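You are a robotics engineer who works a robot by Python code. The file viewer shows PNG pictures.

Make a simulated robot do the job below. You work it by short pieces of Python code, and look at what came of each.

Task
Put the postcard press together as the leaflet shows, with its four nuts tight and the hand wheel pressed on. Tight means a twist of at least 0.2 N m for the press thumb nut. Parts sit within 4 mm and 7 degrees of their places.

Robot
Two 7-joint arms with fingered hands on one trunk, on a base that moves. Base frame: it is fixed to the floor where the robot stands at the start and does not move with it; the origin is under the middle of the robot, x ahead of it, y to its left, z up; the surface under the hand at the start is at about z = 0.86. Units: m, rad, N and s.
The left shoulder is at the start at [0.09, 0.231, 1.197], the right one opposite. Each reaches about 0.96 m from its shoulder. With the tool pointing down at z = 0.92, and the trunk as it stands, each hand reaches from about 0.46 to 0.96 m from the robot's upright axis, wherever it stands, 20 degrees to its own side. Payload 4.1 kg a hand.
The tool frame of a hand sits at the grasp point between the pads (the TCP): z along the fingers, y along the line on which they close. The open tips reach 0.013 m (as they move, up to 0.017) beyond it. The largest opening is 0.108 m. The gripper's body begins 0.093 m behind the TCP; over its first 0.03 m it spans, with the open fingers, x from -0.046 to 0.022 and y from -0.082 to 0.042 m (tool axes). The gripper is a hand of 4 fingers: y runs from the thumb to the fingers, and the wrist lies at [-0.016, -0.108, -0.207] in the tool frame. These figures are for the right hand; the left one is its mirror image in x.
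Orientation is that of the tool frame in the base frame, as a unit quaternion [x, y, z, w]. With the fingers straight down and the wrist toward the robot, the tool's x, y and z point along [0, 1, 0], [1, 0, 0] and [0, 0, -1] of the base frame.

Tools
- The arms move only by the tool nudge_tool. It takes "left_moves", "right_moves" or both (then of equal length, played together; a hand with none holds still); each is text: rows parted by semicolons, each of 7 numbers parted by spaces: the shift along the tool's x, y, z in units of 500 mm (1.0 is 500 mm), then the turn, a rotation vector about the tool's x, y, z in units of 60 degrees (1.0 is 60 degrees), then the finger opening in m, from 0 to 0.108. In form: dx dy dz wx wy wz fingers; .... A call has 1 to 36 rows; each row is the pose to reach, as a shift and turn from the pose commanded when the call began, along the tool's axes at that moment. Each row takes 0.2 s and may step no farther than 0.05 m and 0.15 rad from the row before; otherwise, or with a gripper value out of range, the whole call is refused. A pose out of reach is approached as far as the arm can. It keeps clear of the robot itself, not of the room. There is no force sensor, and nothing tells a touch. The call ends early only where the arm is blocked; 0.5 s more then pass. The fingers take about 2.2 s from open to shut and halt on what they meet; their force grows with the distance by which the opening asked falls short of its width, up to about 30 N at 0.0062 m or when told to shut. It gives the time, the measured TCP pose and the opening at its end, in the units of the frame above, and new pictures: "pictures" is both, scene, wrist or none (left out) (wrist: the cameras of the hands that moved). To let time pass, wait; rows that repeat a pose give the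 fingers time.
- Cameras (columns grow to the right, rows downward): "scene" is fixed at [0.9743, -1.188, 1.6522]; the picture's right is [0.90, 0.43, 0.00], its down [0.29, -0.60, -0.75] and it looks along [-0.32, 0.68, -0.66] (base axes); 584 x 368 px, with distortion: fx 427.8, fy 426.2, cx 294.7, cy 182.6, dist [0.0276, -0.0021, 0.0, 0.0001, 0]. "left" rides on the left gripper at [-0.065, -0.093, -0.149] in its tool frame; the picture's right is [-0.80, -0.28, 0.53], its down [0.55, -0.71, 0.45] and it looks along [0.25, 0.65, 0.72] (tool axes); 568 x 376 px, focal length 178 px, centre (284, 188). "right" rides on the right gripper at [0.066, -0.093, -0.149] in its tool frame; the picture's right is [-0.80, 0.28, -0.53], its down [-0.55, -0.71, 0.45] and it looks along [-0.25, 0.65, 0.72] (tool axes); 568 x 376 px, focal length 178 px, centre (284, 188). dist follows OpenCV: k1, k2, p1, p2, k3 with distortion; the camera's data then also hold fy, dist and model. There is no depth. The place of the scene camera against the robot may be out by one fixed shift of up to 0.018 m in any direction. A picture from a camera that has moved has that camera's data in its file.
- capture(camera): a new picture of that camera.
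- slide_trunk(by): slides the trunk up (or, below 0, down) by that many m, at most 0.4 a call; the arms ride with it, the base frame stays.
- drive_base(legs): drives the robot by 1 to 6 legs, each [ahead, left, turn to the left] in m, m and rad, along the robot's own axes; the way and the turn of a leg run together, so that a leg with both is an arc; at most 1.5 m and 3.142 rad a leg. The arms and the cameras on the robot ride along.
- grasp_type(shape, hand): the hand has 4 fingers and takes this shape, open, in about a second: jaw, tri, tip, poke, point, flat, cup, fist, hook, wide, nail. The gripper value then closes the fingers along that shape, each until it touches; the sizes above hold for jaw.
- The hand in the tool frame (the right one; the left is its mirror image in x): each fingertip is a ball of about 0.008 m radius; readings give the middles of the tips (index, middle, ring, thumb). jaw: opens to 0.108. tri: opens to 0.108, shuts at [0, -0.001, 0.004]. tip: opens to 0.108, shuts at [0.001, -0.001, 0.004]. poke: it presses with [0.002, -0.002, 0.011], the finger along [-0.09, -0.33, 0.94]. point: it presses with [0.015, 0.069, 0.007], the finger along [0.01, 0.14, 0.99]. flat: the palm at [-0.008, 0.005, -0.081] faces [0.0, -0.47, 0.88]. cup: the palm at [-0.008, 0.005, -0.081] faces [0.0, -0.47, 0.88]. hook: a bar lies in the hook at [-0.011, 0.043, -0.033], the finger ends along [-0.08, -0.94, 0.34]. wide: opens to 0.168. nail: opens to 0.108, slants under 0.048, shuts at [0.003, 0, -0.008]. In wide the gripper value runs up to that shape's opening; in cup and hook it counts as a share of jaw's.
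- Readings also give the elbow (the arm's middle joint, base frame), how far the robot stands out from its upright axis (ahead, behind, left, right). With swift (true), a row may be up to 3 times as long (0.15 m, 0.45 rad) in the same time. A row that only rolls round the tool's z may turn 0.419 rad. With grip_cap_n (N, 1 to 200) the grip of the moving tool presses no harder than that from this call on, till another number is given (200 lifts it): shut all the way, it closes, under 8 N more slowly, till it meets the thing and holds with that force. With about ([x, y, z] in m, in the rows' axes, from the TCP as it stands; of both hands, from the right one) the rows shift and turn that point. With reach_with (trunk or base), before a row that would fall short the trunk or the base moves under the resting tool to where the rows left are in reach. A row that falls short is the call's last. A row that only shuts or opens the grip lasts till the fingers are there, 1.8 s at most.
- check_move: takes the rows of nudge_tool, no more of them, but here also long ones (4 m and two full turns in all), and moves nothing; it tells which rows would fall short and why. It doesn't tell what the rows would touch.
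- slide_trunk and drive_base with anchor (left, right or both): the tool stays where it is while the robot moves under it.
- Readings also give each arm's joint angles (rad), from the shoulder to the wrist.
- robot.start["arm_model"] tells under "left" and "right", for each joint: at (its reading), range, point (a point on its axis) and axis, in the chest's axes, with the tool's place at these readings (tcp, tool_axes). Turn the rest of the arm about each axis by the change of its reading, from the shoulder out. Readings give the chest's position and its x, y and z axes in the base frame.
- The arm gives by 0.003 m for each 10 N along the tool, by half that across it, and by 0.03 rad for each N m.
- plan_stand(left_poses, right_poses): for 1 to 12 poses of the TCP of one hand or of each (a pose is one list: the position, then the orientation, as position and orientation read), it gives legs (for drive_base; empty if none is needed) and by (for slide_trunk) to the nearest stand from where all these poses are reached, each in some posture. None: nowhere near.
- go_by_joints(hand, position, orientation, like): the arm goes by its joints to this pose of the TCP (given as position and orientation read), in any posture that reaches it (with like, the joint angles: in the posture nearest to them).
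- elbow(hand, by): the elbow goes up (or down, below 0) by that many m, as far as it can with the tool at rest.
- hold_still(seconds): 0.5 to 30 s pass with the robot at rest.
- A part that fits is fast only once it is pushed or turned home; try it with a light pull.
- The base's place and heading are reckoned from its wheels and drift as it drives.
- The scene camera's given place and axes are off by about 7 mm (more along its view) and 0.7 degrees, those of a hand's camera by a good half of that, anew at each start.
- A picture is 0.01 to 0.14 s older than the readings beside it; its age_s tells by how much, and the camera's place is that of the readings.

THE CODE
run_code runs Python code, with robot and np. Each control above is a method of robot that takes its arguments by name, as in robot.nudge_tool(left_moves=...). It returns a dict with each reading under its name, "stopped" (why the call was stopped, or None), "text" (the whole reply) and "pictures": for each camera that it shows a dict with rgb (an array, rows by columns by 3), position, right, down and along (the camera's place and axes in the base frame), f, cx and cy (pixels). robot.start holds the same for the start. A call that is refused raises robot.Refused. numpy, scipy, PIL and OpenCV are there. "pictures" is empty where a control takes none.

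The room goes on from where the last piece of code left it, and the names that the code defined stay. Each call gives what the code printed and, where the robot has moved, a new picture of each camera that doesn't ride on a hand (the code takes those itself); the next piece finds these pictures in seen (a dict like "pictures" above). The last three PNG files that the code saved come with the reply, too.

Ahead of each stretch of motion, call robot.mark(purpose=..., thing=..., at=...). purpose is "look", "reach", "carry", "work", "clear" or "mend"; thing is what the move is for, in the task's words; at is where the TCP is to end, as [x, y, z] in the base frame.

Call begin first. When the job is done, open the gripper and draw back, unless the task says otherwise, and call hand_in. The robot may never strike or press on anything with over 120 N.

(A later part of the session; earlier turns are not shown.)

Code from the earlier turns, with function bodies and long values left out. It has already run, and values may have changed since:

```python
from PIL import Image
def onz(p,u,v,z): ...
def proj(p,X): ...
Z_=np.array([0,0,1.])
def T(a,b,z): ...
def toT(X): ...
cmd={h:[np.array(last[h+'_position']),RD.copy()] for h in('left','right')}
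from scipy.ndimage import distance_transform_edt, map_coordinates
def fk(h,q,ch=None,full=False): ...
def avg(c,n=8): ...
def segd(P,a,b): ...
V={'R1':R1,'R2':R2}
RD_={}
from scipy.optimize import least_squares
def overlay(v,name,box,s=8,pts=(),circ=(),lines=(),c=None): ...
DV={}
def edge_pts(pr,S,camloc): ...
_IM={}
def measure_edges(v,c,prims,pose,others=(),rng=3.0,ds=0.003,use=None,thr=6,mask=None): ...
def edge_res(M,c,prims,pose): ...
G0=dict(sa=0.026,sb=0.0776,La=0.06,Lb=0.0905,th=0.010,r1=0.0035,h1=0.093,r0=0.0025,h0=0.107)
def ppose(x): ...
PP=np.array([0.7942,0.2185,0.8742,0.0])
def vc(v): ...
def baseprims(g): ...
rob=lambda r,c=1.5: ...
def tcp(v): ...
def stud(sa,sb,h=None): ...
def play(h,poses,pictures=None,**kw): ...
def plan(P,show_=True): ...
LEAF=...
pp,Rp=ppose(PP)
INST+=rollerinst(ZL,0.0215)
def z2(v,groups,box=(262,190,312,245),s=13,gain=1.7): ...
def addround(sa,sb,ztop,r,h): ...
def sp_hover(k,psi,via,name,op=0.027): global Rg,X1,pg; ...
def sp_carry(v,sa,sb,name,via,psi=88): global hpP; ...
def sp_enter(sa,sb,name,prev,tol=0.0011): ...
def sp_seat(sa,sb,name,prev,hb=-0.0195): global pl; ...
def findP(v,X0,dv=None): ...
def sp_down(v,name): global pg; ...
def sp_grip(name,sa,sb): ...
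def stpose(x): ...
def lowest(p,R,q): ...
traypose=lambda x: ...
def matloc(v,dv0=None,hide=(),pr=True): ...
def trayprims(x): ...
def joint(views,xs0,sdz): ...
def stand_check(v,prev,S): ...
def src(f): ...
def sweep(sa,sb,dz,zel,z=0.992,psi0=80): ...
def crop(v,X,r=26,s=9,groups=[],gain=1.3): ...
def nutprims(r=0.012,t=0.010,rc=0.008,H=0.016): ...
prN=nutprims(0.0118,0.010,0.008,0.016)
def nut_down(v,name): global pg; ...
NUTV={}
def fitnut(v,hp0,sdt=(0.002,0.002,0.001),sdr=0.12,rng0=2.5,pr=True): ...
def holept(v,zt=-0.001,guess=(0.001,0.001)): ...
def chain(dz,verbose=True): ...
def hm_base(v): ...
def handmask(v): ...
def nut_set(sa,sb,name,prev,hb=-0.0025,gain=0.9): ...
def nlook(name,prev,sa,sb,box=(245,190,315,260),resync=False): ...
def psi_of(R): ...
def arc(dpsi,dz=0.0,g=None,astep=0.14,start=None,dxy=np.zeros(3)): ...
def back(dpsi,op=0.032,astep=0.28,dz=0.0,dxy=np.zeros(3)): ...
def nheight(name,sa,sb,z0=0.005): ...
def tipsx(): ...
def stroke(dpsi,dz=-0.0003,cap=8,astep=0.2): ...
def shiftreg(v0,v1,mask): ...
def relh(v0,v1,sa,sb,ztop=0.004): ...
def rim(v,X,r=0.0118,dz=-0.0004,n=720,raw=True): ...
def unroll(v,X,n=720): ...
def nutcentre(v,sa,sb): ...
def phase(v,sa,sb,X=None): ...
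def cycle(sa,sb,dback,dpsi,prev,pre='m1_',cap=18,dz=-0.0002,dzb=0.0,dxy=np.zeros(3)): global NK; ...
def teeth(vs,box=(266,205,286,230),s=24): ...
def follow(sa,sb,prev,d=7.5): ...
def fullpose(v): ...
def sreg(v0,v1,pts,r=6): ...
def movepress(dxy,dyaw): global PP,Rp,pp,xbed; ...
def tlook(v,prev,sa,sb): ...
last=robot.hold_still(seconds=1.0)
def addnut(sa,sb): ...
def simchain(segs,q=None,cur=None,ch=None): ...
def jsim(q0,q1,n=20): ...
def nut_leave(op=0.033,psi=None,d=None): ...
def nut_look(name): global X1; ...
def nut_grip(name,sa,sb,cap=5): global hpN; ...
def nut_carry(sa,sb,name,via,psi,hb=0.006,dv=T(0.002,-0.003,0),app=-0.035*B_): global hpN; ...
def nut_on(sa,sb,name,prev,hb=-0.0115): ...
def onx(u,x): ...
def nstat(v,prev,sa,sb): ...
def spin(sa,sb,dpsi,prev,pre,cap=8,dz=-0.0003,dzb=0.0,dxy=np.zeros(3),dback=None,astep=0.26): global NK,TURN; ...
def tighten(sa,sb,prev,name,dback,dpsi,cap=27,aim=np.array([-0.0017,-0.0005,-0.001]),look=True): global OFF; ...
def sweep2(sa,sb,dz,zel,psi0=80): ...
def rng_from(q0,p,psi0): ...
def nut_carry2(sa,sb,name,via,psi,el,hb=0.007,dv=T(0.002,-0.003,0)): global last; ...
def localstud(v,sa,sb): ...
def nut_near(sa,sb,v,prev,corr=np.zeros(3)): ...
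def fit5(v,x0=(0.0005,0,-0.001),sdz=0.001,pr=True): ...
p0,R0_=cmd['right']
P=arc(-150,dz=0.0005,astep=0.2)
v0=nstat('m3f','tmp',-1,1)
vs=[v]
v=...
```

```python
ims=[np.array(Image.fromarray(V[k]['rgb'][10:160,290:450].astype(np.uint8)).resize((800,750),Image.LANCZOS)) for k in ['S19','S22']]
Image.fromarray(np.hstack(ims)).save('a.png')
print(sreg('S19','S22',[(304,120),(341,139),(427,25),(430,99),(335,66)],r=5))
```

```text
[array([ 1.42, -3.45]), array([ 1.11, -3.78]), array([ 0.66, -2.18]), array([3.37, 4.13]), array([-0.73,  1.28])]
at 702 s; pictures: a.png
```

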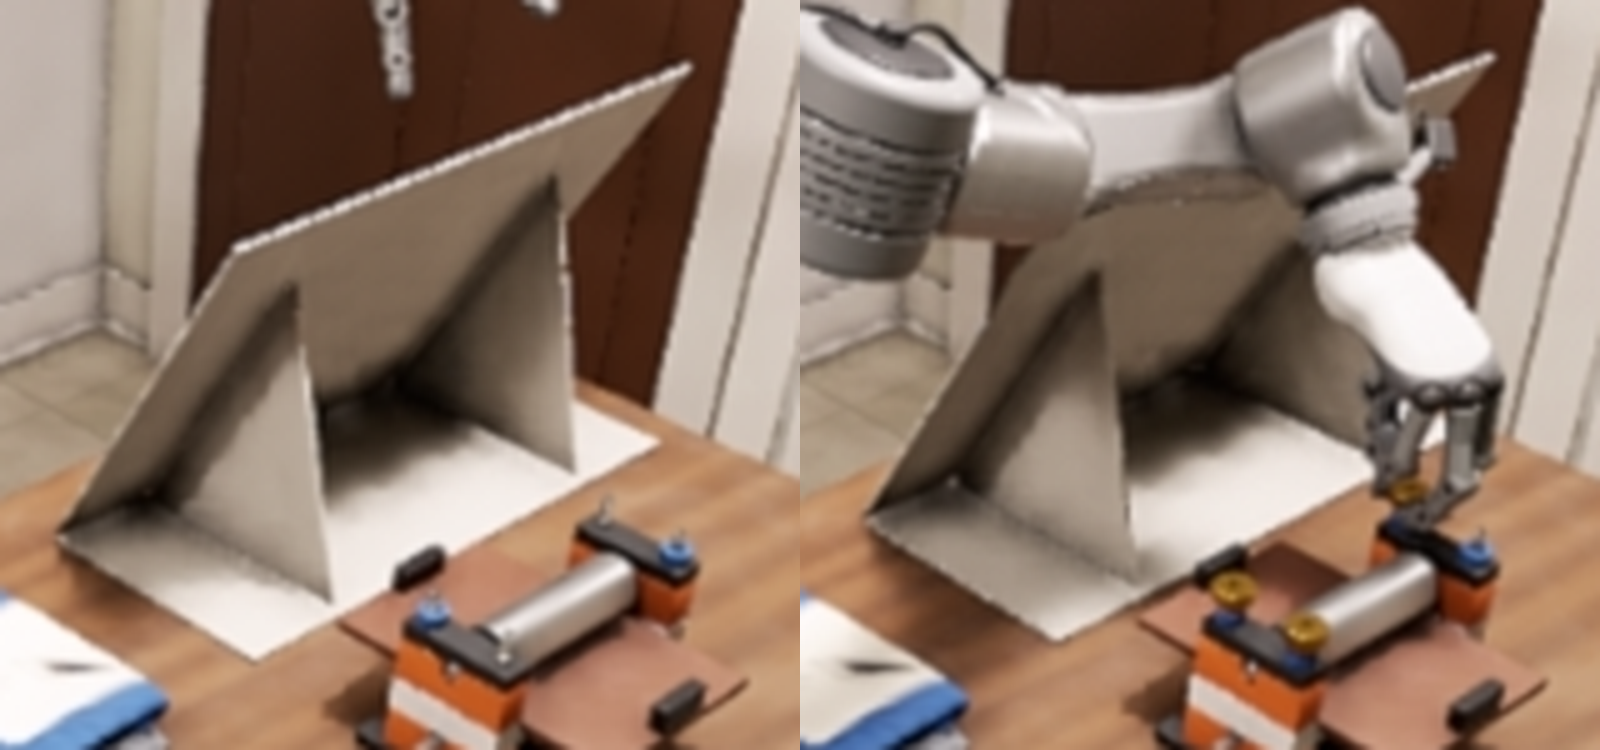

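```python
print(sreg('S19','S21',[(304,120),(341,139),(427,25),(335,66)],r=5))
cS=vc('S22');print(LEAF.shape,toT(LEAF).min(0) if LEAF.ndim==1 else np.array([toT(x) for x in LEAF]).min(0),np.array([toT(x) for x in LEAF]).max(0))
for u0,du,z in [((302.5,118),(1.42,-3.45),0.862),((341,142),(1.11,-3.78),0.862),((428,23),(0.66,-2.18),1.126)]:
    a=toT(onz(cS,*u0,z));b=toT(onz(cS,u0[0]+du[0],u0[1]+du[1],z));print(a.round(3),((b-a)*1000).round(1))
def parts(q):
    p,R,pts,ax=fk('right',q,None,True)
    return np.round([segd(LEAF,pts[2],pts[3]),segd(LEAF,pts[3],pts[4]),segd(LEAF,pts[4],pts[5]),segd(LEAF,pts[5],0.75*pts[5]+0.25*pts[4]),segd(LEAF,pts[5],p+R@[0,-0.02,-0.09]),np.linalg.norm(LEAF-(p+R@[0.066,-0.093,-0.149]),axis=1).min()],3)
for k in ['m1f','m1Ht','m3f','m3_1','m3_2','m3_4']:
    q=RD_[k][0]['right_joint angles'];print(k,parts(q),[toT(x).round(3).tolist() for x in fk('right',q,None,True)[2][3:7]])
c=vc('S22');q=last['right_joint angles'];p,R,pts,ax=fk('right',q,None,True)
im=overlay('S22',None,(280,0,460,150),8,c=c,lines=[[pts[2],pts[3]],[pts[3],pts[4]],[pts[4],pts[5]],[pts[5],pts[6]],[pts[6],p],[T(0.598,0.136,1.126),T(0.598,0.565,1.126)]]);Image.fromarray(im).save('a.png')
```

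```text
[array([2.94, 0.86]), array([ 0.21, -0.13]), array([-0.01,  0.01]), array([-0.73,  4.86])]
(600, 3) [0.45  0.136 0.865] [0.598 0.565 1.126]
[0.454 0.142 0.862] [-13.3  18.2   0. ]
[0.638 0.142 0.862] [-12.3  17.5   0. ]
[0.599 0.555 1.126] [-10.2  17.4   0. ]
m1f [0.326 0.227 0.106 0.106 0.104 0.056] [[0.53, -0.189, 1.053], [0.573, -0.09, 1.076], [0.666, 0.087, 1.196], [0.697, 0.098, 1.153]]
m1Ht [0.323 0.217 0.08  0.08  0.084 0.084] [[0.599, -0.188, 1.148], [0.618, -0.08, 1.14], [0.651, 0.146, 1.193], [0.684, 0.139, 1.15]]
m3f [0.186 0.085 0.061 0.077 0.083 0.087] [[0.612, -0.039, 1.187], [0.628, 0.068, 1.169], [0.651, 0.3, 1.192], [0.684, 0.293, 1.149]]
m3_1 [0.192 0.093 0.069 0.079 0.082 0.086] [[0.618, -0.039, 1.202], [0.632, 0.068, 1.18], [0.651, 0.3, 1.191], [0.684, 0.294, 1.147]]
m3_2 [0.2   0.104 0.08  0.082 0.082 0.087] [[0.624, -0.038, 1.222], [0.637, 0.068, 1.194], [0.651, 0.301, 1.191], [0.684, 0.294, 1.147]]
m3_4 [0.214 0.121 0.086 0.086 0.084 0.087] [[0.631, -0.036, 1.249], [0.642, 0.068, 1.216], [0.651, 0.301, 1.194], [0.684, 0.294, 1.15]]
at 702 s; pictures: a.png
```

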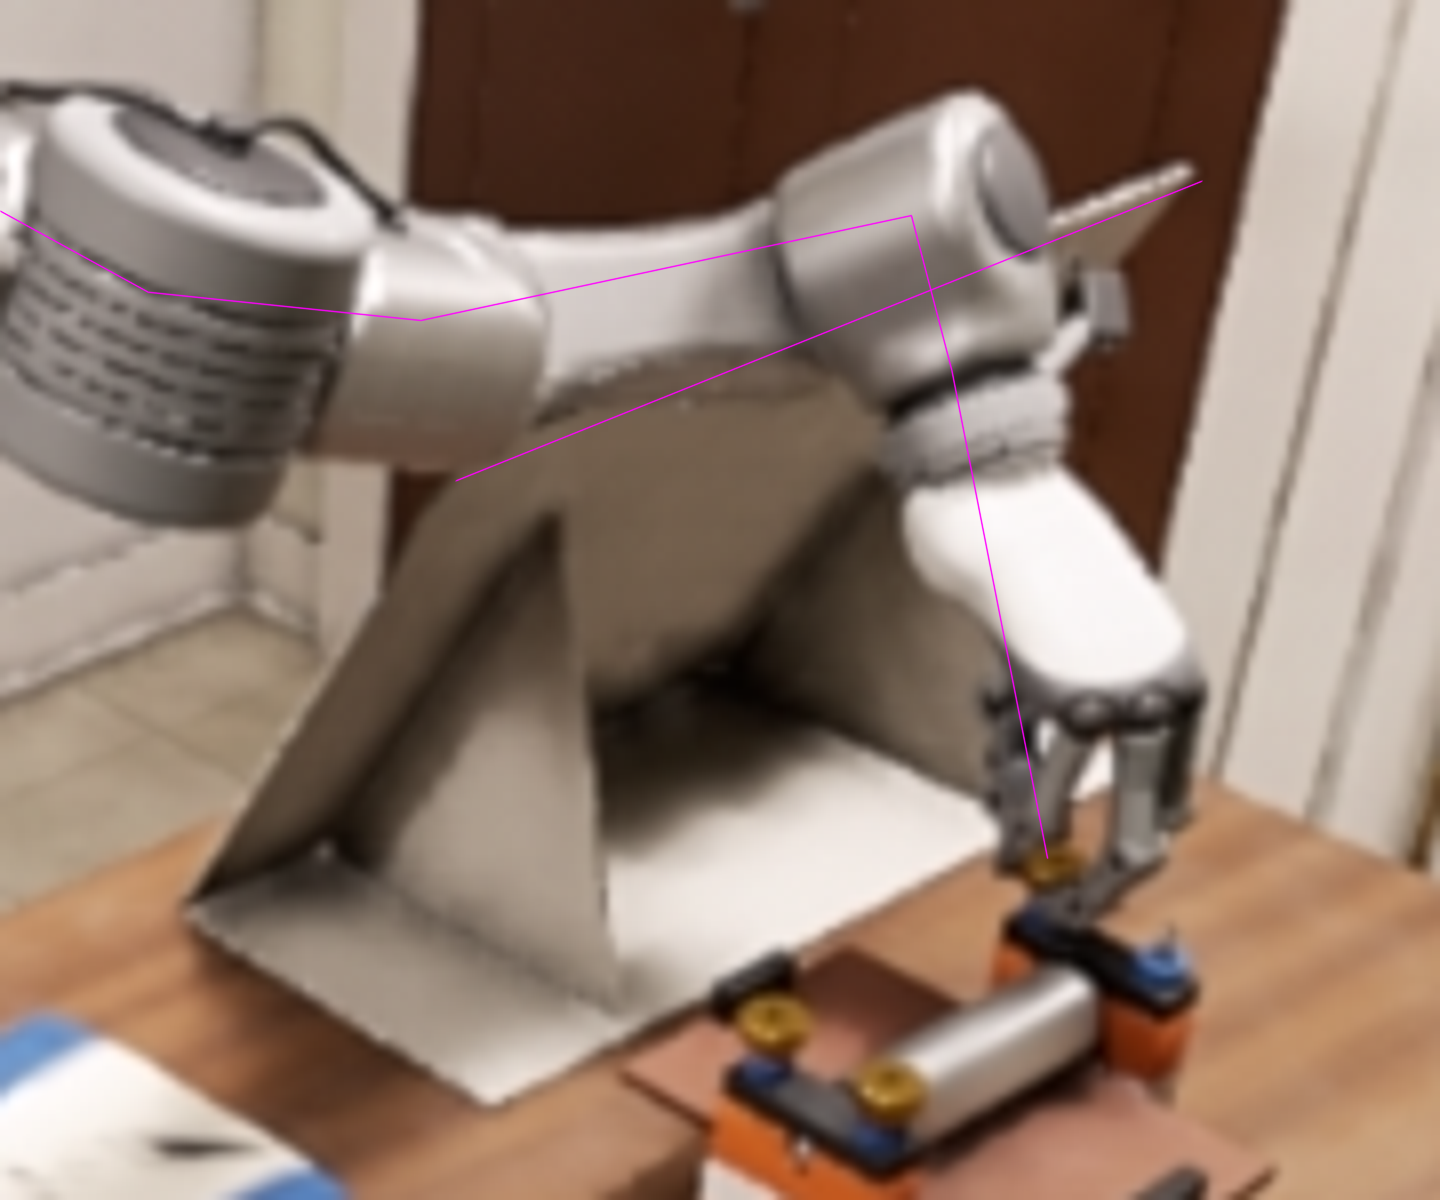

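```python
LEAF=LEAF+T(-0.012,0.0175,0)
def armclear(h,q,ch=None):
    p,R,pts,ax=fk(h,q,ch,True);sx=1 if h=='right' else -1
    return min(segd(LEAF,pts[2],pts[3])-0.07,segd(LEAF,pts[3],pts[4])-0.065,segd(LEAF,pts[4],pts[5])-0.073,segd(LEAF,pts[5],p+R@[0,-0.02,-0.09])-0.055,np.linalg.norm(LEAF-(p+R@[sx*0.066,-0.093,-0.149]),axis=1).min()-0.04)
def leafmoved():
    V['Sx']=avg('scene',3);_IM.pop('Sx',None);d=sreg('S22','Sx',[(304,116),(342,138),(428,22)],r=4);print('   leaflet px',d);return np.abs(np.array(d)).max(1).min()
vs=[v]
for i in range(5):
    v=spin(-1,1,150 ,v,'m3_',dz=-0.0003);vs.append(v)
    p,R=tcp(v);d=R.T@(nutcentre(v,-1,1)-p)
    if leafmoved()>0.4 or np.linalg.norm(d[:2]-[0.001,0])>0.004: break
teeth(vs,box=(262,198,302,242),s=7)
```

```text
right t 709.4 T [0.7665 0.2939 0.9837] w 0.0166 elbow [ 0.63 -0.04  1.24] q [ 1.18  0.7  -1.38  1.55  0.75 -1.6   2.04]  
   m3_5 turned 900 tips [[8.8, 13.8, 4.9], [-9.0, 13.6, 3.5], [-0.7, -20.3, 3.4]] in tool [ 0.3  0.5 -1.4] height 2.21 phase (np.float64(4.2), np.float64(4.74)) psi -11.8 lag -0.2 DV [ 0.2 -1.4  0.4] leaf 0.02
   leaflet px [array([ 0.01, -0.  ]), array([ 0.02, -0.01]), array([ 0., -0.])]
right t 716.8 T [0.7667 0.2938 0.9839] w 0.014 elbow [ 0.63 -0.04  1.24] q [ 1.17  0.7  -1.36  1.55  0.74 -1.61  2.03]  
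   m3_6 turned 1050 tips [[10.0, 14.1, 5.1], [-10.5, 11.3, 4.6], [-0.7, -20.3, 3.4]] in tool [ 0.9  0.6 -1.1] height 1.89 phase (np.float64(9.7), np.float64(4.81)) psi -11.7 lag -0.02 DV [-0.  -0.1 -0.5] leaf 0.02
   leaflet px [array([0.02, 0.01]), array([-0.  , -0.01]), array([-0.,  0.])]
right t 724.4 T [0.7674 0.2934 0.9836] w 0.0169 elbow [ 0.63 -0.04  1.24] q [ 1.19  0.71 -1.39  1.56  0.76 -1.59  2.05]  
   m3_7 turned 1200 tips [[8.6, 13.9, 2.9], [-9.4, 11.4, 4.0], [-0.7, -20.3, 3.4]] in tool [ 1.6 -0.1 -1.1] height 1.43 phase (np.float64(1.2), np.float64(3.18)) psi -11.7 lag -0.1 DV [-1.4 -0.7 -0.3] leaf 0.02
   leaflet px [array([ 0.01, -0.  ]), array([ 0.01, -0.  ]), array([0., 0.])]
right t 731.6 T [0.7657 0.2951 0.9833] w 0.0163 elbow [ 0.63 -0.04  1.24] q [ 1.18  0.71 -1.37  1.56  0.75 -1.61  2.03]  
   m3_8 turned 1350 tips [[10.3, 13.9, 5.4], [-10.4, 10.9, 4.1], [-0.7, -20.3, 3.4]] in tool [ 1.   0.2 -1.6] height 1.59 phase (np.float64(9.4), np.float64(3.24)) psi -11.7 lag -0.03 DV [-1.2 -0.  -0. ] leaf 0.018
   leaflet px [array([ 0., -0.]), array([ 0.02, -0.  ]), array([ 0.  , -0.01])]
right t 739.2 T [0.7655 0.297  0.9827] w 0.0166 elbow [ 0.63 -0.04  1.25] q [ 1.2   0.71 -1.4   1.55  0.77 -1.58  2.05]  
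   m3_9 turned 1500 tips [[8.8, 12.5, 3.9], [-9.0, 16.2, 5.3], [-0.7, -18.9, 3.2]] in tool [-2.7  2.2 -1. ] height 1.18 phase (np.float64(3.8), np.float64(2.8)) psi -11.6 lag 0.08 DV [-0.5 -1.1 -1.1] leaf 0.02
   leaflet px [array([0.02, 0.  ]), array([0.  , 0.01]), array([ 0., -0.])]
at 739 s; pictures: scene, a.png
```

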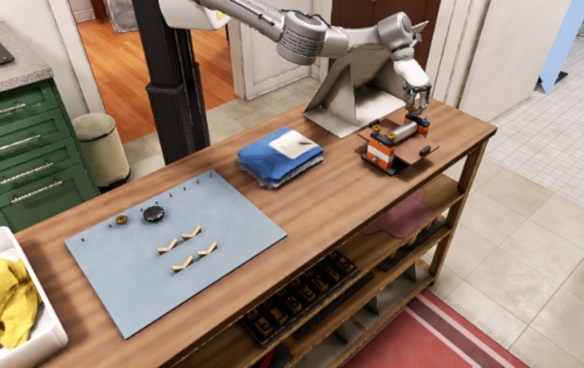

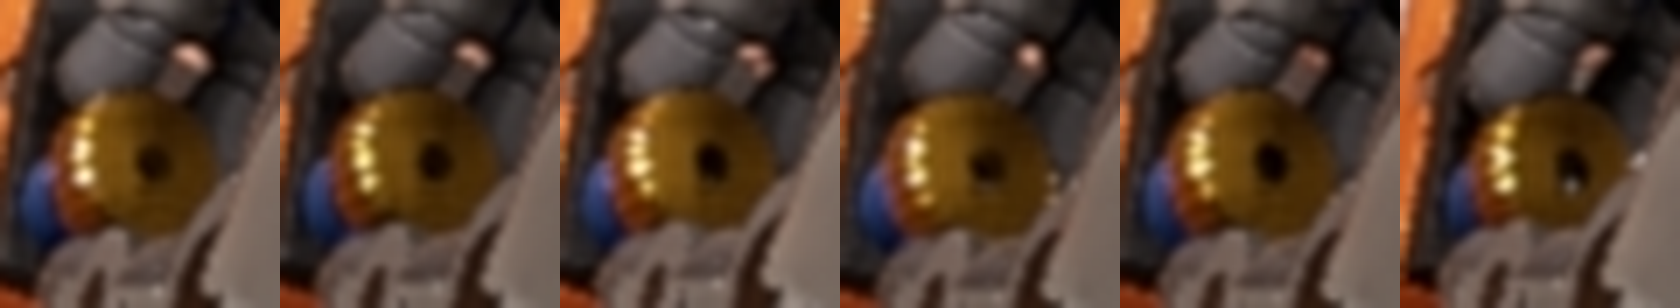

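```python
v3=tighten(-1,1,v,'m3T1',52.5,45,aim=np.array([-0.0012,0.0,-0.0012]))
p,R=tcp(v3);d=R.T@(nutcentre(v3,-1,1)-p);ft=np.array(last['right_fingertips'])
if abs(d[0]+0.001)<0.0035 and ft[1,1]>0.007 and ft[0,1]>0.007: v4=tighten(-1,1,v3,'m3T2',37.5,37.5,cap=29,look=False)
teeth([v,v3,v4],box=(258,195,304,243),s=13);leafmoved()
```

```text
rows 6 err 0.0 end q [ 1.18  0.93 -1.49  1.67  0.73 -0.9   1.32] min margin [1.77 1.11 1.07 0.84 2.09 0.44 0.97] j6 -1.57 -0.9 j2max 0.93 elbow end [ 0.65 -0.11  1.28] min elbow z 1.248 leaf 0.021
right t 741.8 T [0.7656 0.2958 0.9825] w 0.0311 elbow [ 0.65 -0.12  1.28] q [ 1.18  0.94 -1.49  1.69  0.71 -0.92  1.34]  
  open: in tool [-1.2  1.2 -1.1] phase (np.float64(14.1), np.float64(0.9))
right t 744.9 T [0.7658 0.2969 0.9825] w 0.0132 elbow [ 0.64 -0.05  1.25] q [ 1.19  0.75 -1.41  1.59  0.73 -1.51  1.96]  
m3T1 tips [[9.0, 12.8, 4.8], [-8.4, 13.1, 4.2], [-0.6, -18.9, 3.0]] nut in tool [-1.14  0.21 -2.03] phase (np.float64(11.0), np.float64(2.24)) psi -4.13 lag 0.0 press 0.55 DV [-0.1 -1.4 -0.6]
rows 5 err 0.0 end q [ 1.17  0.91 -1.46  1.67  0.7  -1.01  1.43] min margin [1.78 1.14 1.1  0.85 2.12 0.52 1.06] j6 -1.49 -1.01 j2max 0.91 elbow end [ 0.64 -0.11  1.27] min elbow z 1.249 leaf 0.022
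right t 747.1 T [0.7667 0.2975 0.983 ] w 0.0326 elbow [ 0.65 -0.11  1.27] q [ 1.18  0.91 -1.47  1.68  0.69 -1.03  1.44]  
right t 749.8 T [0.7665 0.2955 0.983 ] w 0.0129 elbow [ 0.63 -0.05  1.25] q [ 1.19  0.75 -1.41  1.59  0.74 -1.51  1.95]  
m3T2 tips [[8.9, 13.5, 4.2], [-10.6, 12.1, 3.6], [-1.4, -19.3, 1.6]] nut in tool [ 0.47  0.67 -1.1 ] phase (np.float64(6.9), np.float64(4.06)) psi -3.92 lag 0.21 press 0.73 DV [-0.8 -0.5  0.9]
   leaflet px [array([0.01, 0.01]), array([-0.01, -0.03]), array([0., 0.])]
at 750 s; pictures: scene, a.png
```

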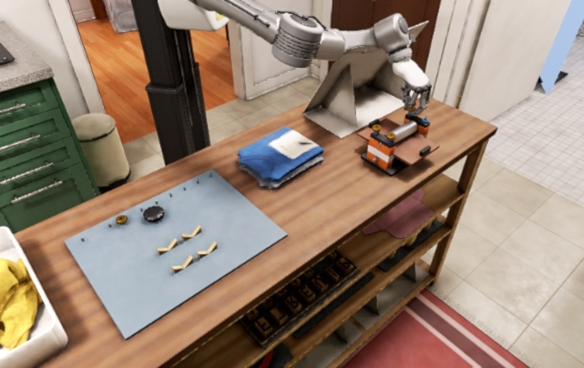

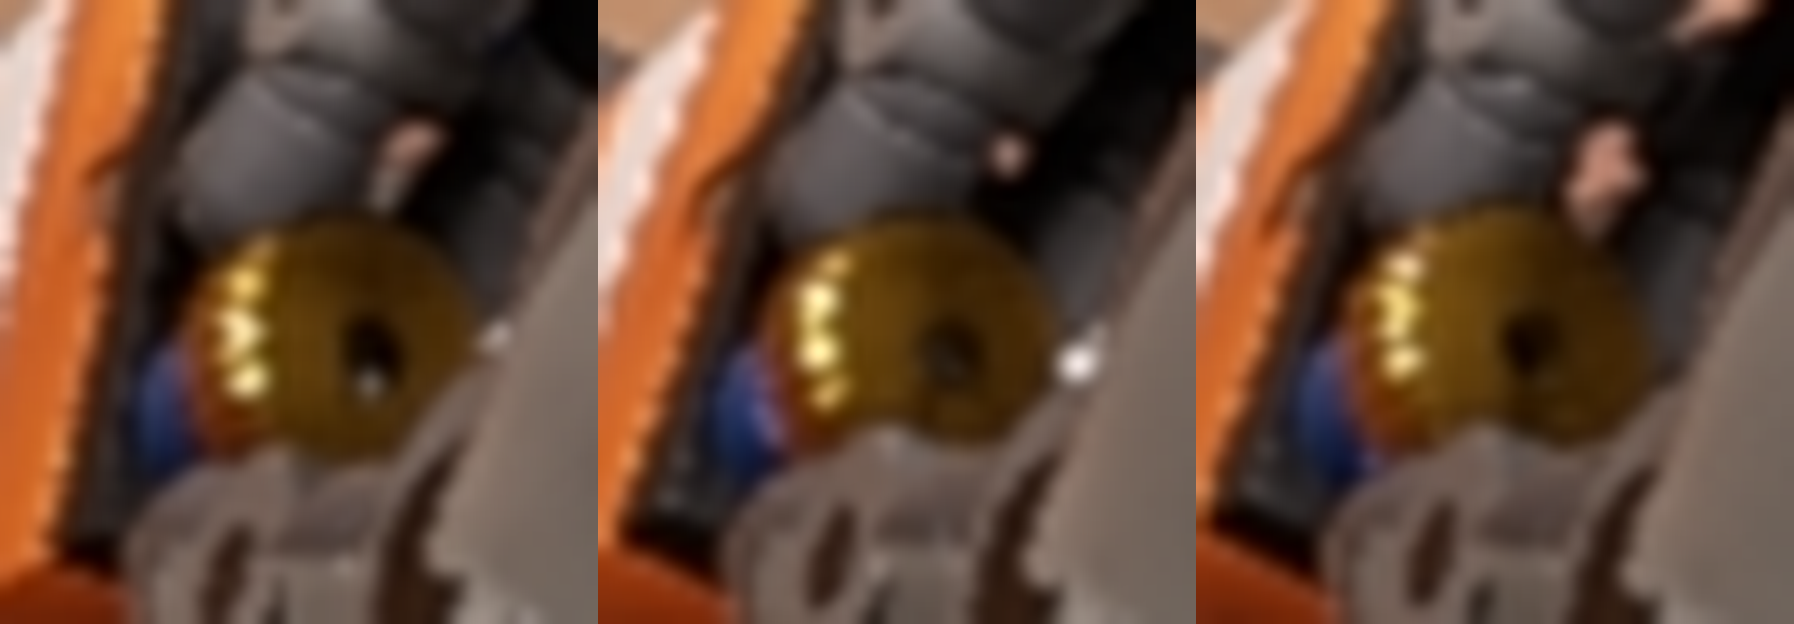

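```python
v5=follow(-1,1,v4);teeth([v4,v5],box=(262,200,302,242),s=20)
```

```text
right t 750.9 T [0.7661 0.2956 0.9829] w 0.013 elbow [ 0.63 -0.04  1.25] q [ 1.2   0.71 -1.4   1.55  0.77 -1.59  2.04]  
   m3T2t tips [[8.9, 13.5, 4.2], [-10.6, 12.1, 3.6], [-1.4, -19.3, 1.6]] shift px [ 0.27 -0.57] phase 6.9 -> 3.0 amp 4.06 2.4 change -3.9 nut [0.08 0.1  0.93]
at 751 s; pictures: scene, a.png
```

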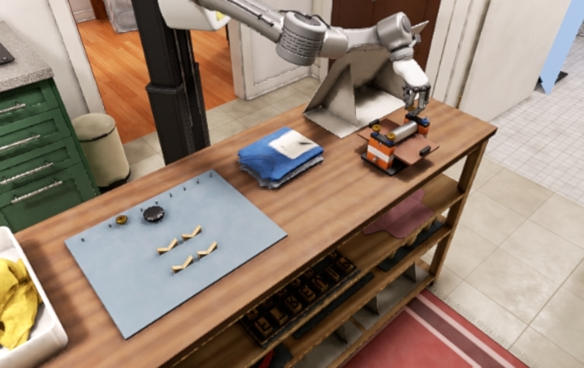

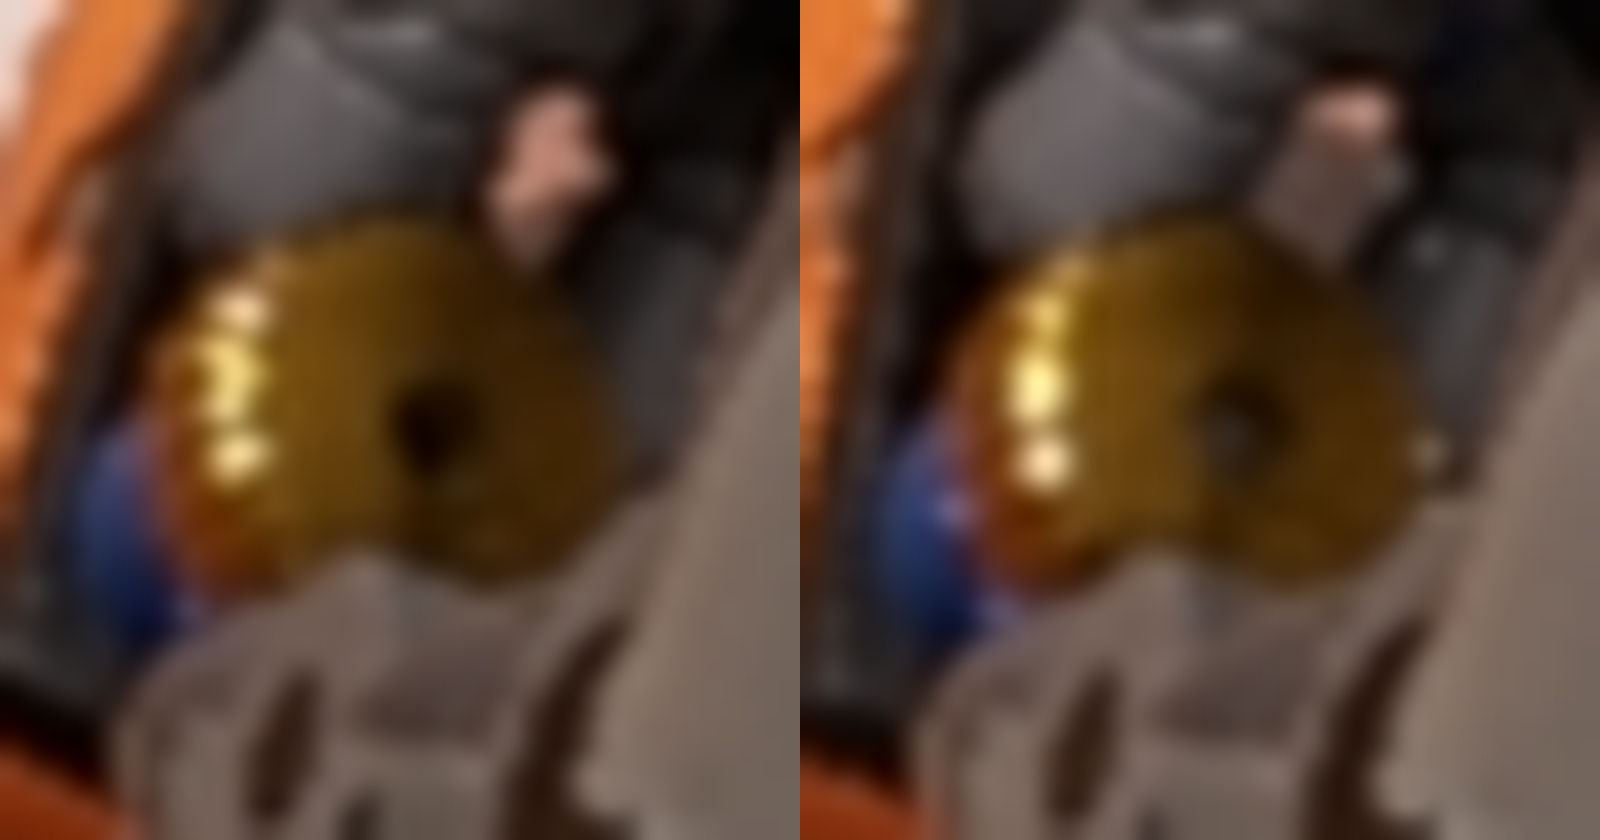

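```python
v6=tighten(-1,1,v5,'m3T3',60,52.5,cap=27,look=False);v7=follow(-1,1,v6);teeth([v6,v7],box=(262,200,302,242),s=20)
```

```text
rows 7 err 0.0 end q [ 1.2   0.95 -1.5   1.65  0.79 -0.8   1.16] min margin [1.77 1.1  1.06 0.85 2.07 0.44 0.98] j6 -1.57 -0.8 j2max 0.95 elbow end [ 0.65 -0.12  1.28] min elbow z 1.247 leaf 0.022
right t 753.6 T [0.7669 0.2962 0.9828] w 0.0337 elbow [ 0.65 -0.12  1.28] q [ 1.2   0.96 -1.5   1.68  0.77 -0.83  1.18]  
right t 756.8 T [0.7656 0.2961 0.9823] w 0.0136 elbow [ 0.64 -0.05  1.25] q [ 1.18  0.74 -1.41  1.59  0.72 -1.5   1.95]  
m3T3 tips [[11.2, 12.0, 4.0], [-10.2, 12.6, 3.4], [-1.1, -19.0, 3.0]] nut in tool [-0.12  0.22 -2.  ] phase (np.float64(5.3), np.float64(4.44)) psi -3.62 lag 0.51 press 0.83 DV [-0.3 -1.2  0.2]
right t 757.9 T [0.7655 0.2961 0.9823] w 0.0136 elbow [ 0.63 -0.04  1.24] q [ 1.18  0.7  -1.38  1.54  0.76 -1.59  2.03]  
   m3T3t tips [[11.2, 12.0, 4.0], [-10.2, 12.6, 3.4], [-1.1, -19.0, 3.0]] shift px [ 0.3  -1.08] phase 5.3 -> 13.9 amp 4.44 1.65 change -6.4 nut [0.03 0.05 1.39]
at 758 s; pictures: scene, a.png
```

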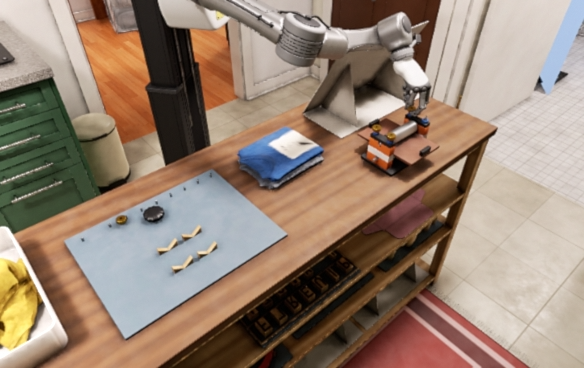

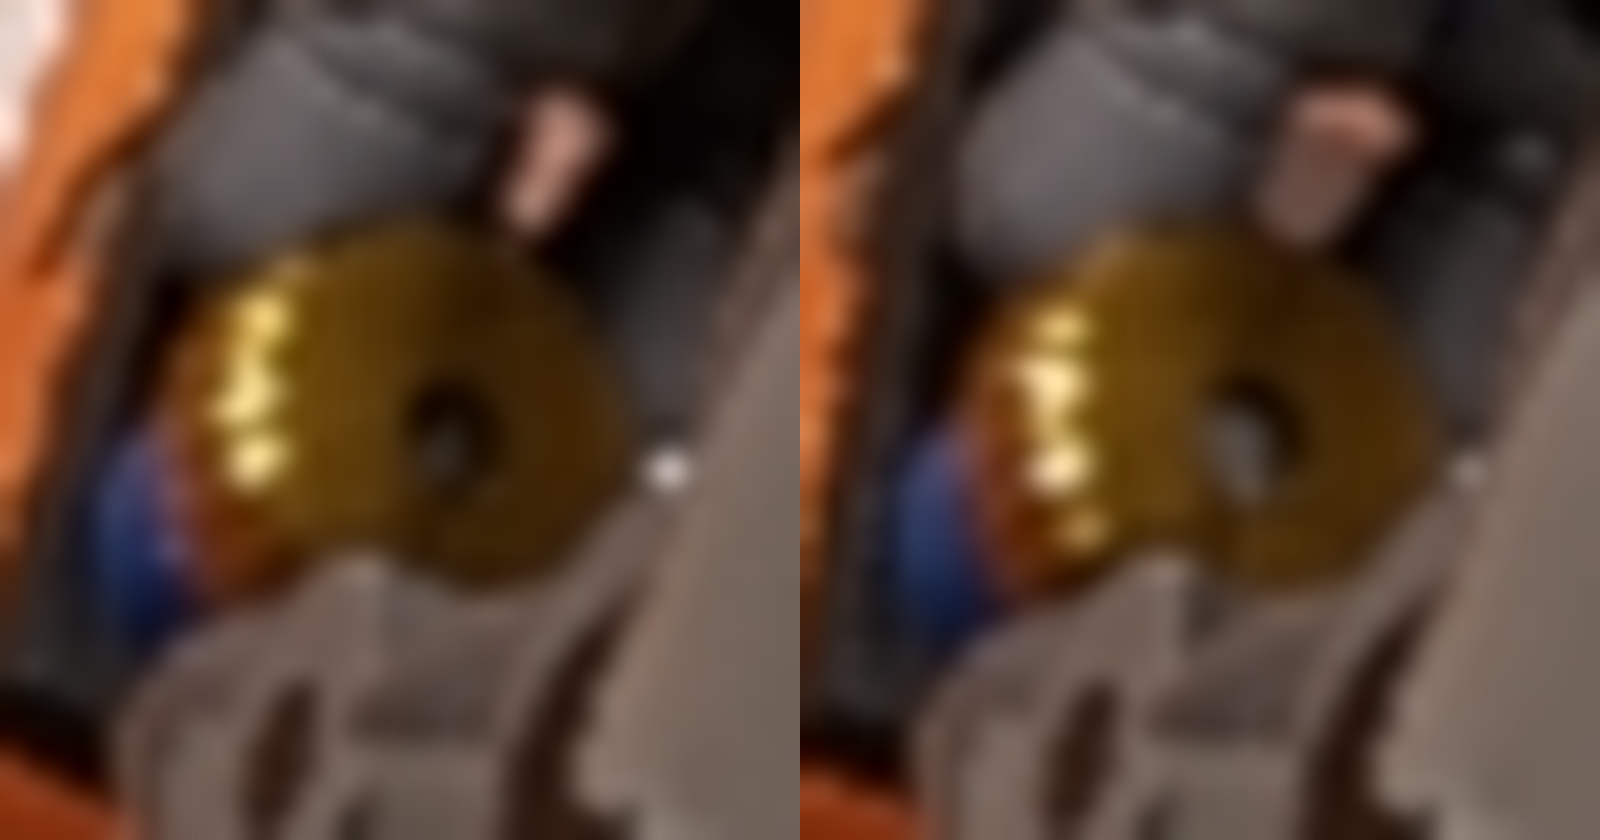

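```python
def truepsi(k): return psi_of(tcp(k)[1])-fullpose(k)[1]
c0=psi_of(cmd['right'][1]);print(c0)
for k in ['m3f']+['m3_%d'%i for i in range(1,10)]+['m3T2t','m3T3t']: print(k,round(truepsi(k)-c0,2),end=' | ')
print()
for k in ['m3T1','m3T2','m3T3']: print(k,round(truepsi(k)-c0-7.5,2),end=' | ')
print()
for k in ['m2d']+['m2_%d'%i for i in range(1,9)]+['m2T1','m2T2','m2P']: print(k,round(truepsi(k)+8,2),end=' | ')
print()
for k,c_ in [('m1O',19.74),('m1A',42.24),('m1B',42.24),('m1C',19.74),('m1D',4.74),('m1E',4.74),('m1F',4.74),('m1G',4.74),('m1Gt',-2.76),('m1H',-2.76),('m1Ht',-10.26),('m1I',4.74)]: print(k,round(truepsi(k)-c_,2),end=' | ')
```

```text
-11.630030831197589
m3f -0.87 | m3_1 -0.81 | m3_2 -0.82 | m3_3 -0.64 | m3_4 -0.89 | m3_5 -0.86 | m3_6 -0.75 | m3_7 -0.91 | m3_8 -0.63 | m3_9 -0.56 | m3T2t -0.45 | m3T3t -0.44 | 
m3T1 -0.55 | m3T2 -0.52 | m3T3 -0.32 | 
m2d -0.04 | m2_1 -0.05 | m2_2 0.0 | m2_3 0.01 | m2_4 0.0 | m2_5 -0.05 | m2_6 0.28 | m2_7 -0.07 | m2_8 0.26 | m2T1 0.16 | m2T2 0.17 | m2P 0.2 | 
m1O 0.99 | m1A 0.65 | m1B 0.88 | m1C 1.16 | m1D 0.73 | m1E 0.8 | m1F 0.6 | m1G 0.7 | m1Gt 0.36 | m1H 0.33 | m1Ht 0.48 | m1I 0.78 |
at 758 s; pictures: none, as the robot has not moved
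```

```python
v8=tighten(-1,1,v7,'m3T4',75,67.5,cap=27,look=False);v9=follow(-1,1,v8);teeth([v8,v9],box=(262,200,302,242),s=20);print(truepsi(v8)-c0-7.5,truepsi(v9)-c0)
```

```text
rows 8 err 0.0 end q [ 1.23  0.97 -1.56  1.62  0.98 -0.61  0.81] min margin [1.73 1.1  1.01 0.85 1.88 0.43 0.98] j6 -1.57 -0.61 j2max 0.97 elbow end [ 0.65 -0.12  1.3 ] min elbow z 1.244 leaf 0.022
right t 760.8 T [0.7658 0.2965 0.9819] w 0.0312 elbow [ 0.65 -0.13  1.3 ] q [ 1.24  0.98 -1.55  1.65  0.95 -0.63  0.85]  
right t 764.3 T [0.7645 0.2893 0.9813] w 0.009 elbow [ 0.64 -0.05  1.25] q [ 1.18  0.75 -1.41  1.59  0.73 -1.51  1.96]  
m3T4 tips [[12.7, 14.5, 4.9], [-11.5, 3.5, -0.6], [0.2, -17.1, 3.2]] nut in tool [ 5.13  0.87 -1.62] phase (np.float64(6.2), np.float64(4.06)) psi -4.42 lag -0.29 press 0.48 DV [-0.1 -0.5  1. ]
right t 765.4 T [0.7641 0.2895 0.9814] w 0.0089 elbow [ 0.63 -0.04  1.24] q [ 1.18  0.71 -1.39  1.55  0.75 -1.6   2.04]  
   m3T4t tips [[11.9, 13.8, 5.0], [-10.1, 3.7, -0.1], [0.1, -18.0, 3.2]] shift px [-0.31  0.  ] phase 6.2 -> 3.1 amp 4.06 4.64 change -3.1 nut [0.05 0.07 1.03]
-0.7663310329782362 0.1449363386929452
at 765 s; pictures: scene, a.png
```

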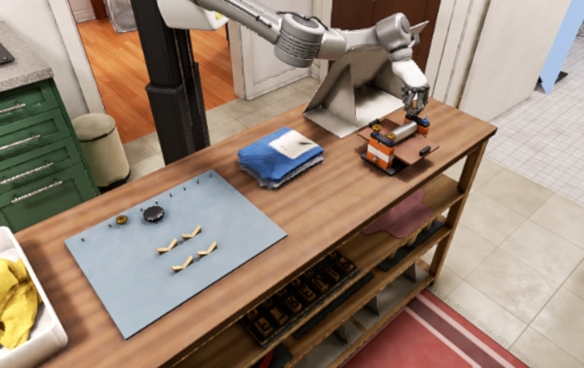

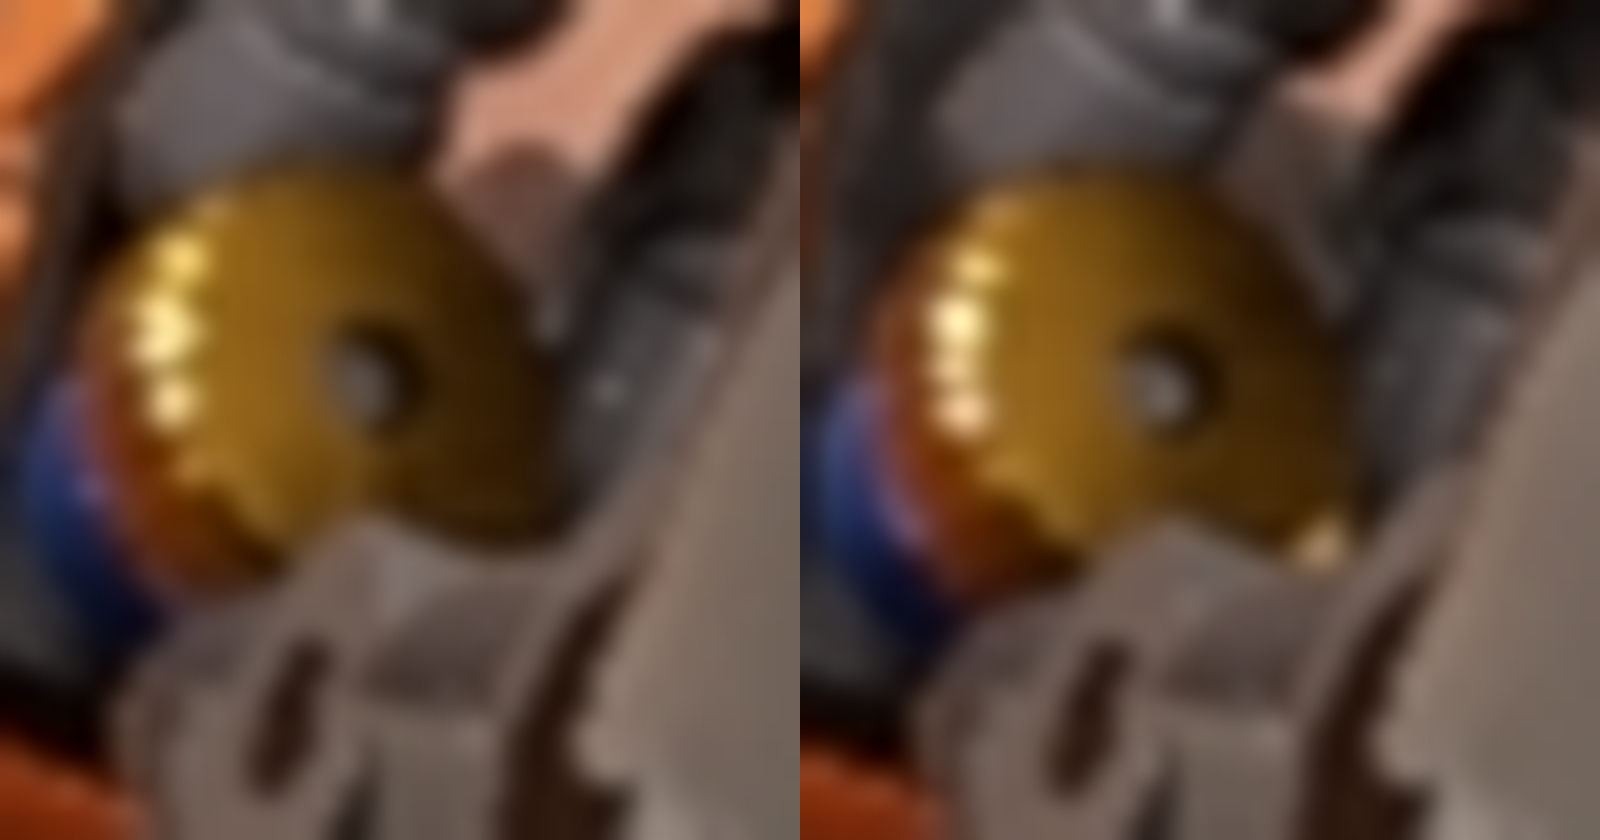

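```python
def holeimg(k,sa,sb):
    X=nutcentre(k,sa,sb);u=proj(vc(k),X);g=np.arange(-6,6.01,0.05);xx,yy=np.meshgrid(u[0]+g,u[1]+g)
    im=np.stack([map_coordinates(V[k]['rgb'][...,c].astype(float),[yy,xx],order=3) for c in range(3)],-1)
    ring=(np.hypot(xx-u[0],yy-u[1])>4.2)&(np.hypot(xx-u[0],yy-u[1])<5.5);base=im[ring].mean(0)
    inner=np.hypot(xx-u[0],yy-u[1])<4;blue=np.clip(im[...,2]-base[2],0,None)*inner
    cen=np.array([(blue*(xx-u[0])).sum(),(blue*(yy-u[1])).sum()])/blue.sum()
    print(k,cen.round(2),round(blue.max()),round(blue.sum()*0.0025/blue.max(),1));return np.clip(im*1.6,0,255).astype(np.uint8)
L=[('m1_7t',-1,-1),('m1_8t',-1,-1),('m1_9t',-1,-1),('m1F',-1,-1),('m1Ht',-1,-1),('m1I',-1,-1),('m2_5',1,-1),('m2_6',1,-1),('m2_7',1,-1),('m2_8',1,-1),('m2T1',1,-1),('m2P',1,-1),('m3_7',-1,1),('m3_9',-1,1),('m3T2t',-1,1),('m3T3t',-1,1),('m3T4',-1,1),('m3T4t',-1,1)]
ims=[holeimg(*a) for a in L];Image.fromarray(np.vstack([np.hstack(ims[i:i+6]) for i in (0,6,12)])).save('a.png')
V['S23']=avg('scene',8);print(sreg('S22','S23',[(391,173),(362,155),(437,146),(425,153),(286,236)]),fullpose('m3T4t'),toT(DV['m3T4t'])*1000)
```

```text
m1_7t [-1.83  0.54] 79 10.1
m1_8t [-1.74  0.61] 92 9.8
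m1_9t [-1.33  0.64] 86 12.2
m1F [-1.02  0.8 ] 95 11.8
m1Ht [-1.61  0.91] 61 10.7
m1I [-1.29  0.73] 100 11.7
m2_5 [-1.31  0.94] 66 10.3
m2_6 [-1.56  0.54] 57 9.5
m2_7 [-1.38  0.63] 65 10.3
m2_8 [-0.84  0.82] 80 13.6
m2T1 [-3.21  1.42] 66 1.6
m2P [-1.94  0.38] 72 8.8
m3_7 [-1.96  1.  ] 14 8.1
m3_9 [-0.42  2.51] 63 3.9
m3T2t [-1.57  0.75] 21 10.5
m3T3t [-0.93  1.06] 58 12.8
m3T4 [-1.19  0.49] 54 13.2
m3T4t [-0.83  0.71] 72 10.8
[array([-0.11, -0.11]), array([-0.07, -0.19]), array([-0.02, -0.02]), array([-0.15, -0.14]), array([-0.01,  0.01])] (array([0.23, 0.14, 0.42]), np.float64(-0.18)) [ 1.2521 -1.3692  0.1881]
at 765 s; pictures: a.png
```

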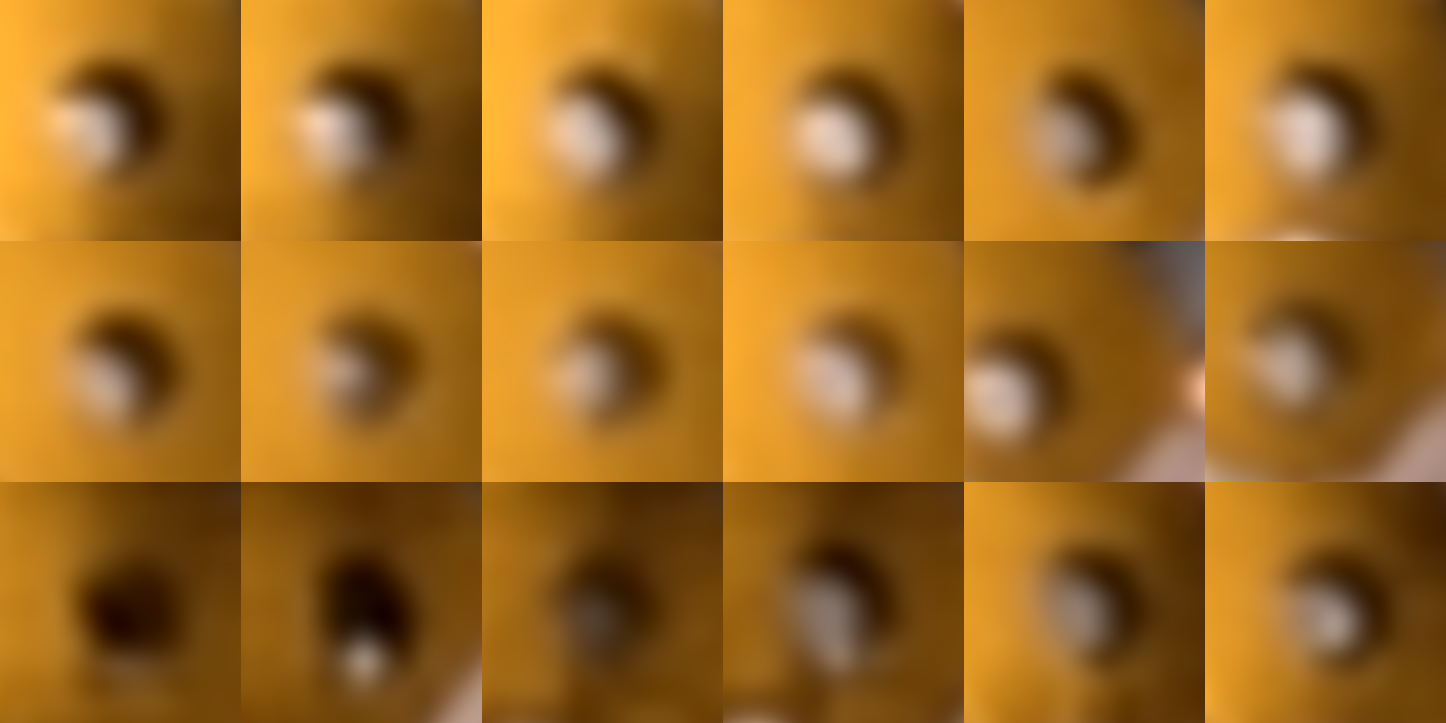

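```python
movepress([-0.0002,-0.0001],-0.2)
def nutcentre(v,sa,sb):
    s_=stud(sa,sb);c=vc(v);NUTV[v]=1;pr_=nutprims(0.0120,0.010,0.008,0.016);pr_[1]=prN[1];best=None
    try:
      for z0 in (0.0015,0.004):
        x=np.array([0,0,z0])
        for it in range(5):
            M=measure_edges(v,c,pr_,(s_+Rp@x,Rp),rng=2.2 if it<2 else 1.5,ds=0.001,thr=3);M2=[]
            for i,S,u,n,w in M:
                if i==0:
                    cl=Rp.T@(c['position']-s_-Rp@x);X,_=edge_pts(pr_[0],S,cl);k=~((X[:,:2]@cl[:2]/np.linalg.norm(cl[:2])>0.002)&(X[:,2]>-0.001));S,u,n,w=S[k],u[k],n[k],w[k]
                if len(S): M2.append((i,S,u,n,np.maximum(w,0.6)))
            x=least_squares(lambda x:np.r_[rob(edge_res(M2,c,pr_,(s_+Rp@x,Rp))/0.3)*0.3,x[:2]/0.0012],x,x_scale=1e-3).x
        e=edge_res(M2,c,pr_,(s_+Rp@x,Rp));sc=np.exp(-0.5*(e/0.35)**2).sum()
        if best is None or sc>best[0]: best=(sc,x)
    finally: NUTV.pop(v)
    return s_+Rp@best[1]
v10=tighten(-1,1,v9,'m3T5',52.5,45,cap=22,aim=np.array([-0.0024,0.0,-0.0012]));v11=follow(-1,1,v10);teeth([v10,v11],box=(262,200,302,242),s=20);print(truepsi(v10)-c0-7.5,truepsi(v11)-c0)
```

```text
rows 6 err 0.0 end q [ 1.17  0.92 -1.47  1.65  0.73 -0.91  1.29] min margin [1.78 1.09 1.09 0.86 2.1  0.44 0.99] j6 -1.57 -0.91 j2max 0.92 elbow end [ 0.64 -0.11  1.27] min elbow z 1.243 leaf 0.022
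right t 768.2 T [0.7645 0.2967 0.9825] w 0.0302 elbow [ 0.65 -0.12  1.28] q [ 1.18  0.93 -1.48  1.69  0.71 -0.92  1.33]  
  open: in tool [-0.6  0.5 -2.1] phase (np.float64(12.1), np.float64(1.44))
right t 770.9 T [0.7663 0.3022 0.9834] w 0.0134 elbow [ 0.63 -0.05  1.25] q [ 1.18  0.73 -1.4   1.58  0.72 -1.51  1.95]  
m3T5 tips [[8.9, 9.0, 3.2], [-6.5, 16.4, 4.5], [-0.7, -16.6, 2.5]] nut in tool [-6.6   1.26 -2.06] phase (np.float64(9.2), np.float64(2.52)) psi -4.16 lag -0.03 press 0.18 DV [ 1.2 -0.2  0.5]
right t 772.0 T [0.7648 0.3009 0.9845] w 0.0131 elbow [ 0.63 -0.04  1.24] q [ 1.18  0.7  -1.37  1.54  0.74 -1.59  2.03]  
   m3T5t tips [[10.4, 8.9, 3.3], [-11.8, 15.6, 4.5], [-0.7, -16.6, 2.5]] shift px [-0.18 -0.14] phase 9.2 -> 4.1 amp 2.52 0.88 change -5.1 nut [0.04 0.05 8.9 ]
-0.20588498824562684 0.06675527543683124
at 772 s; pictures: scene, a.png
```

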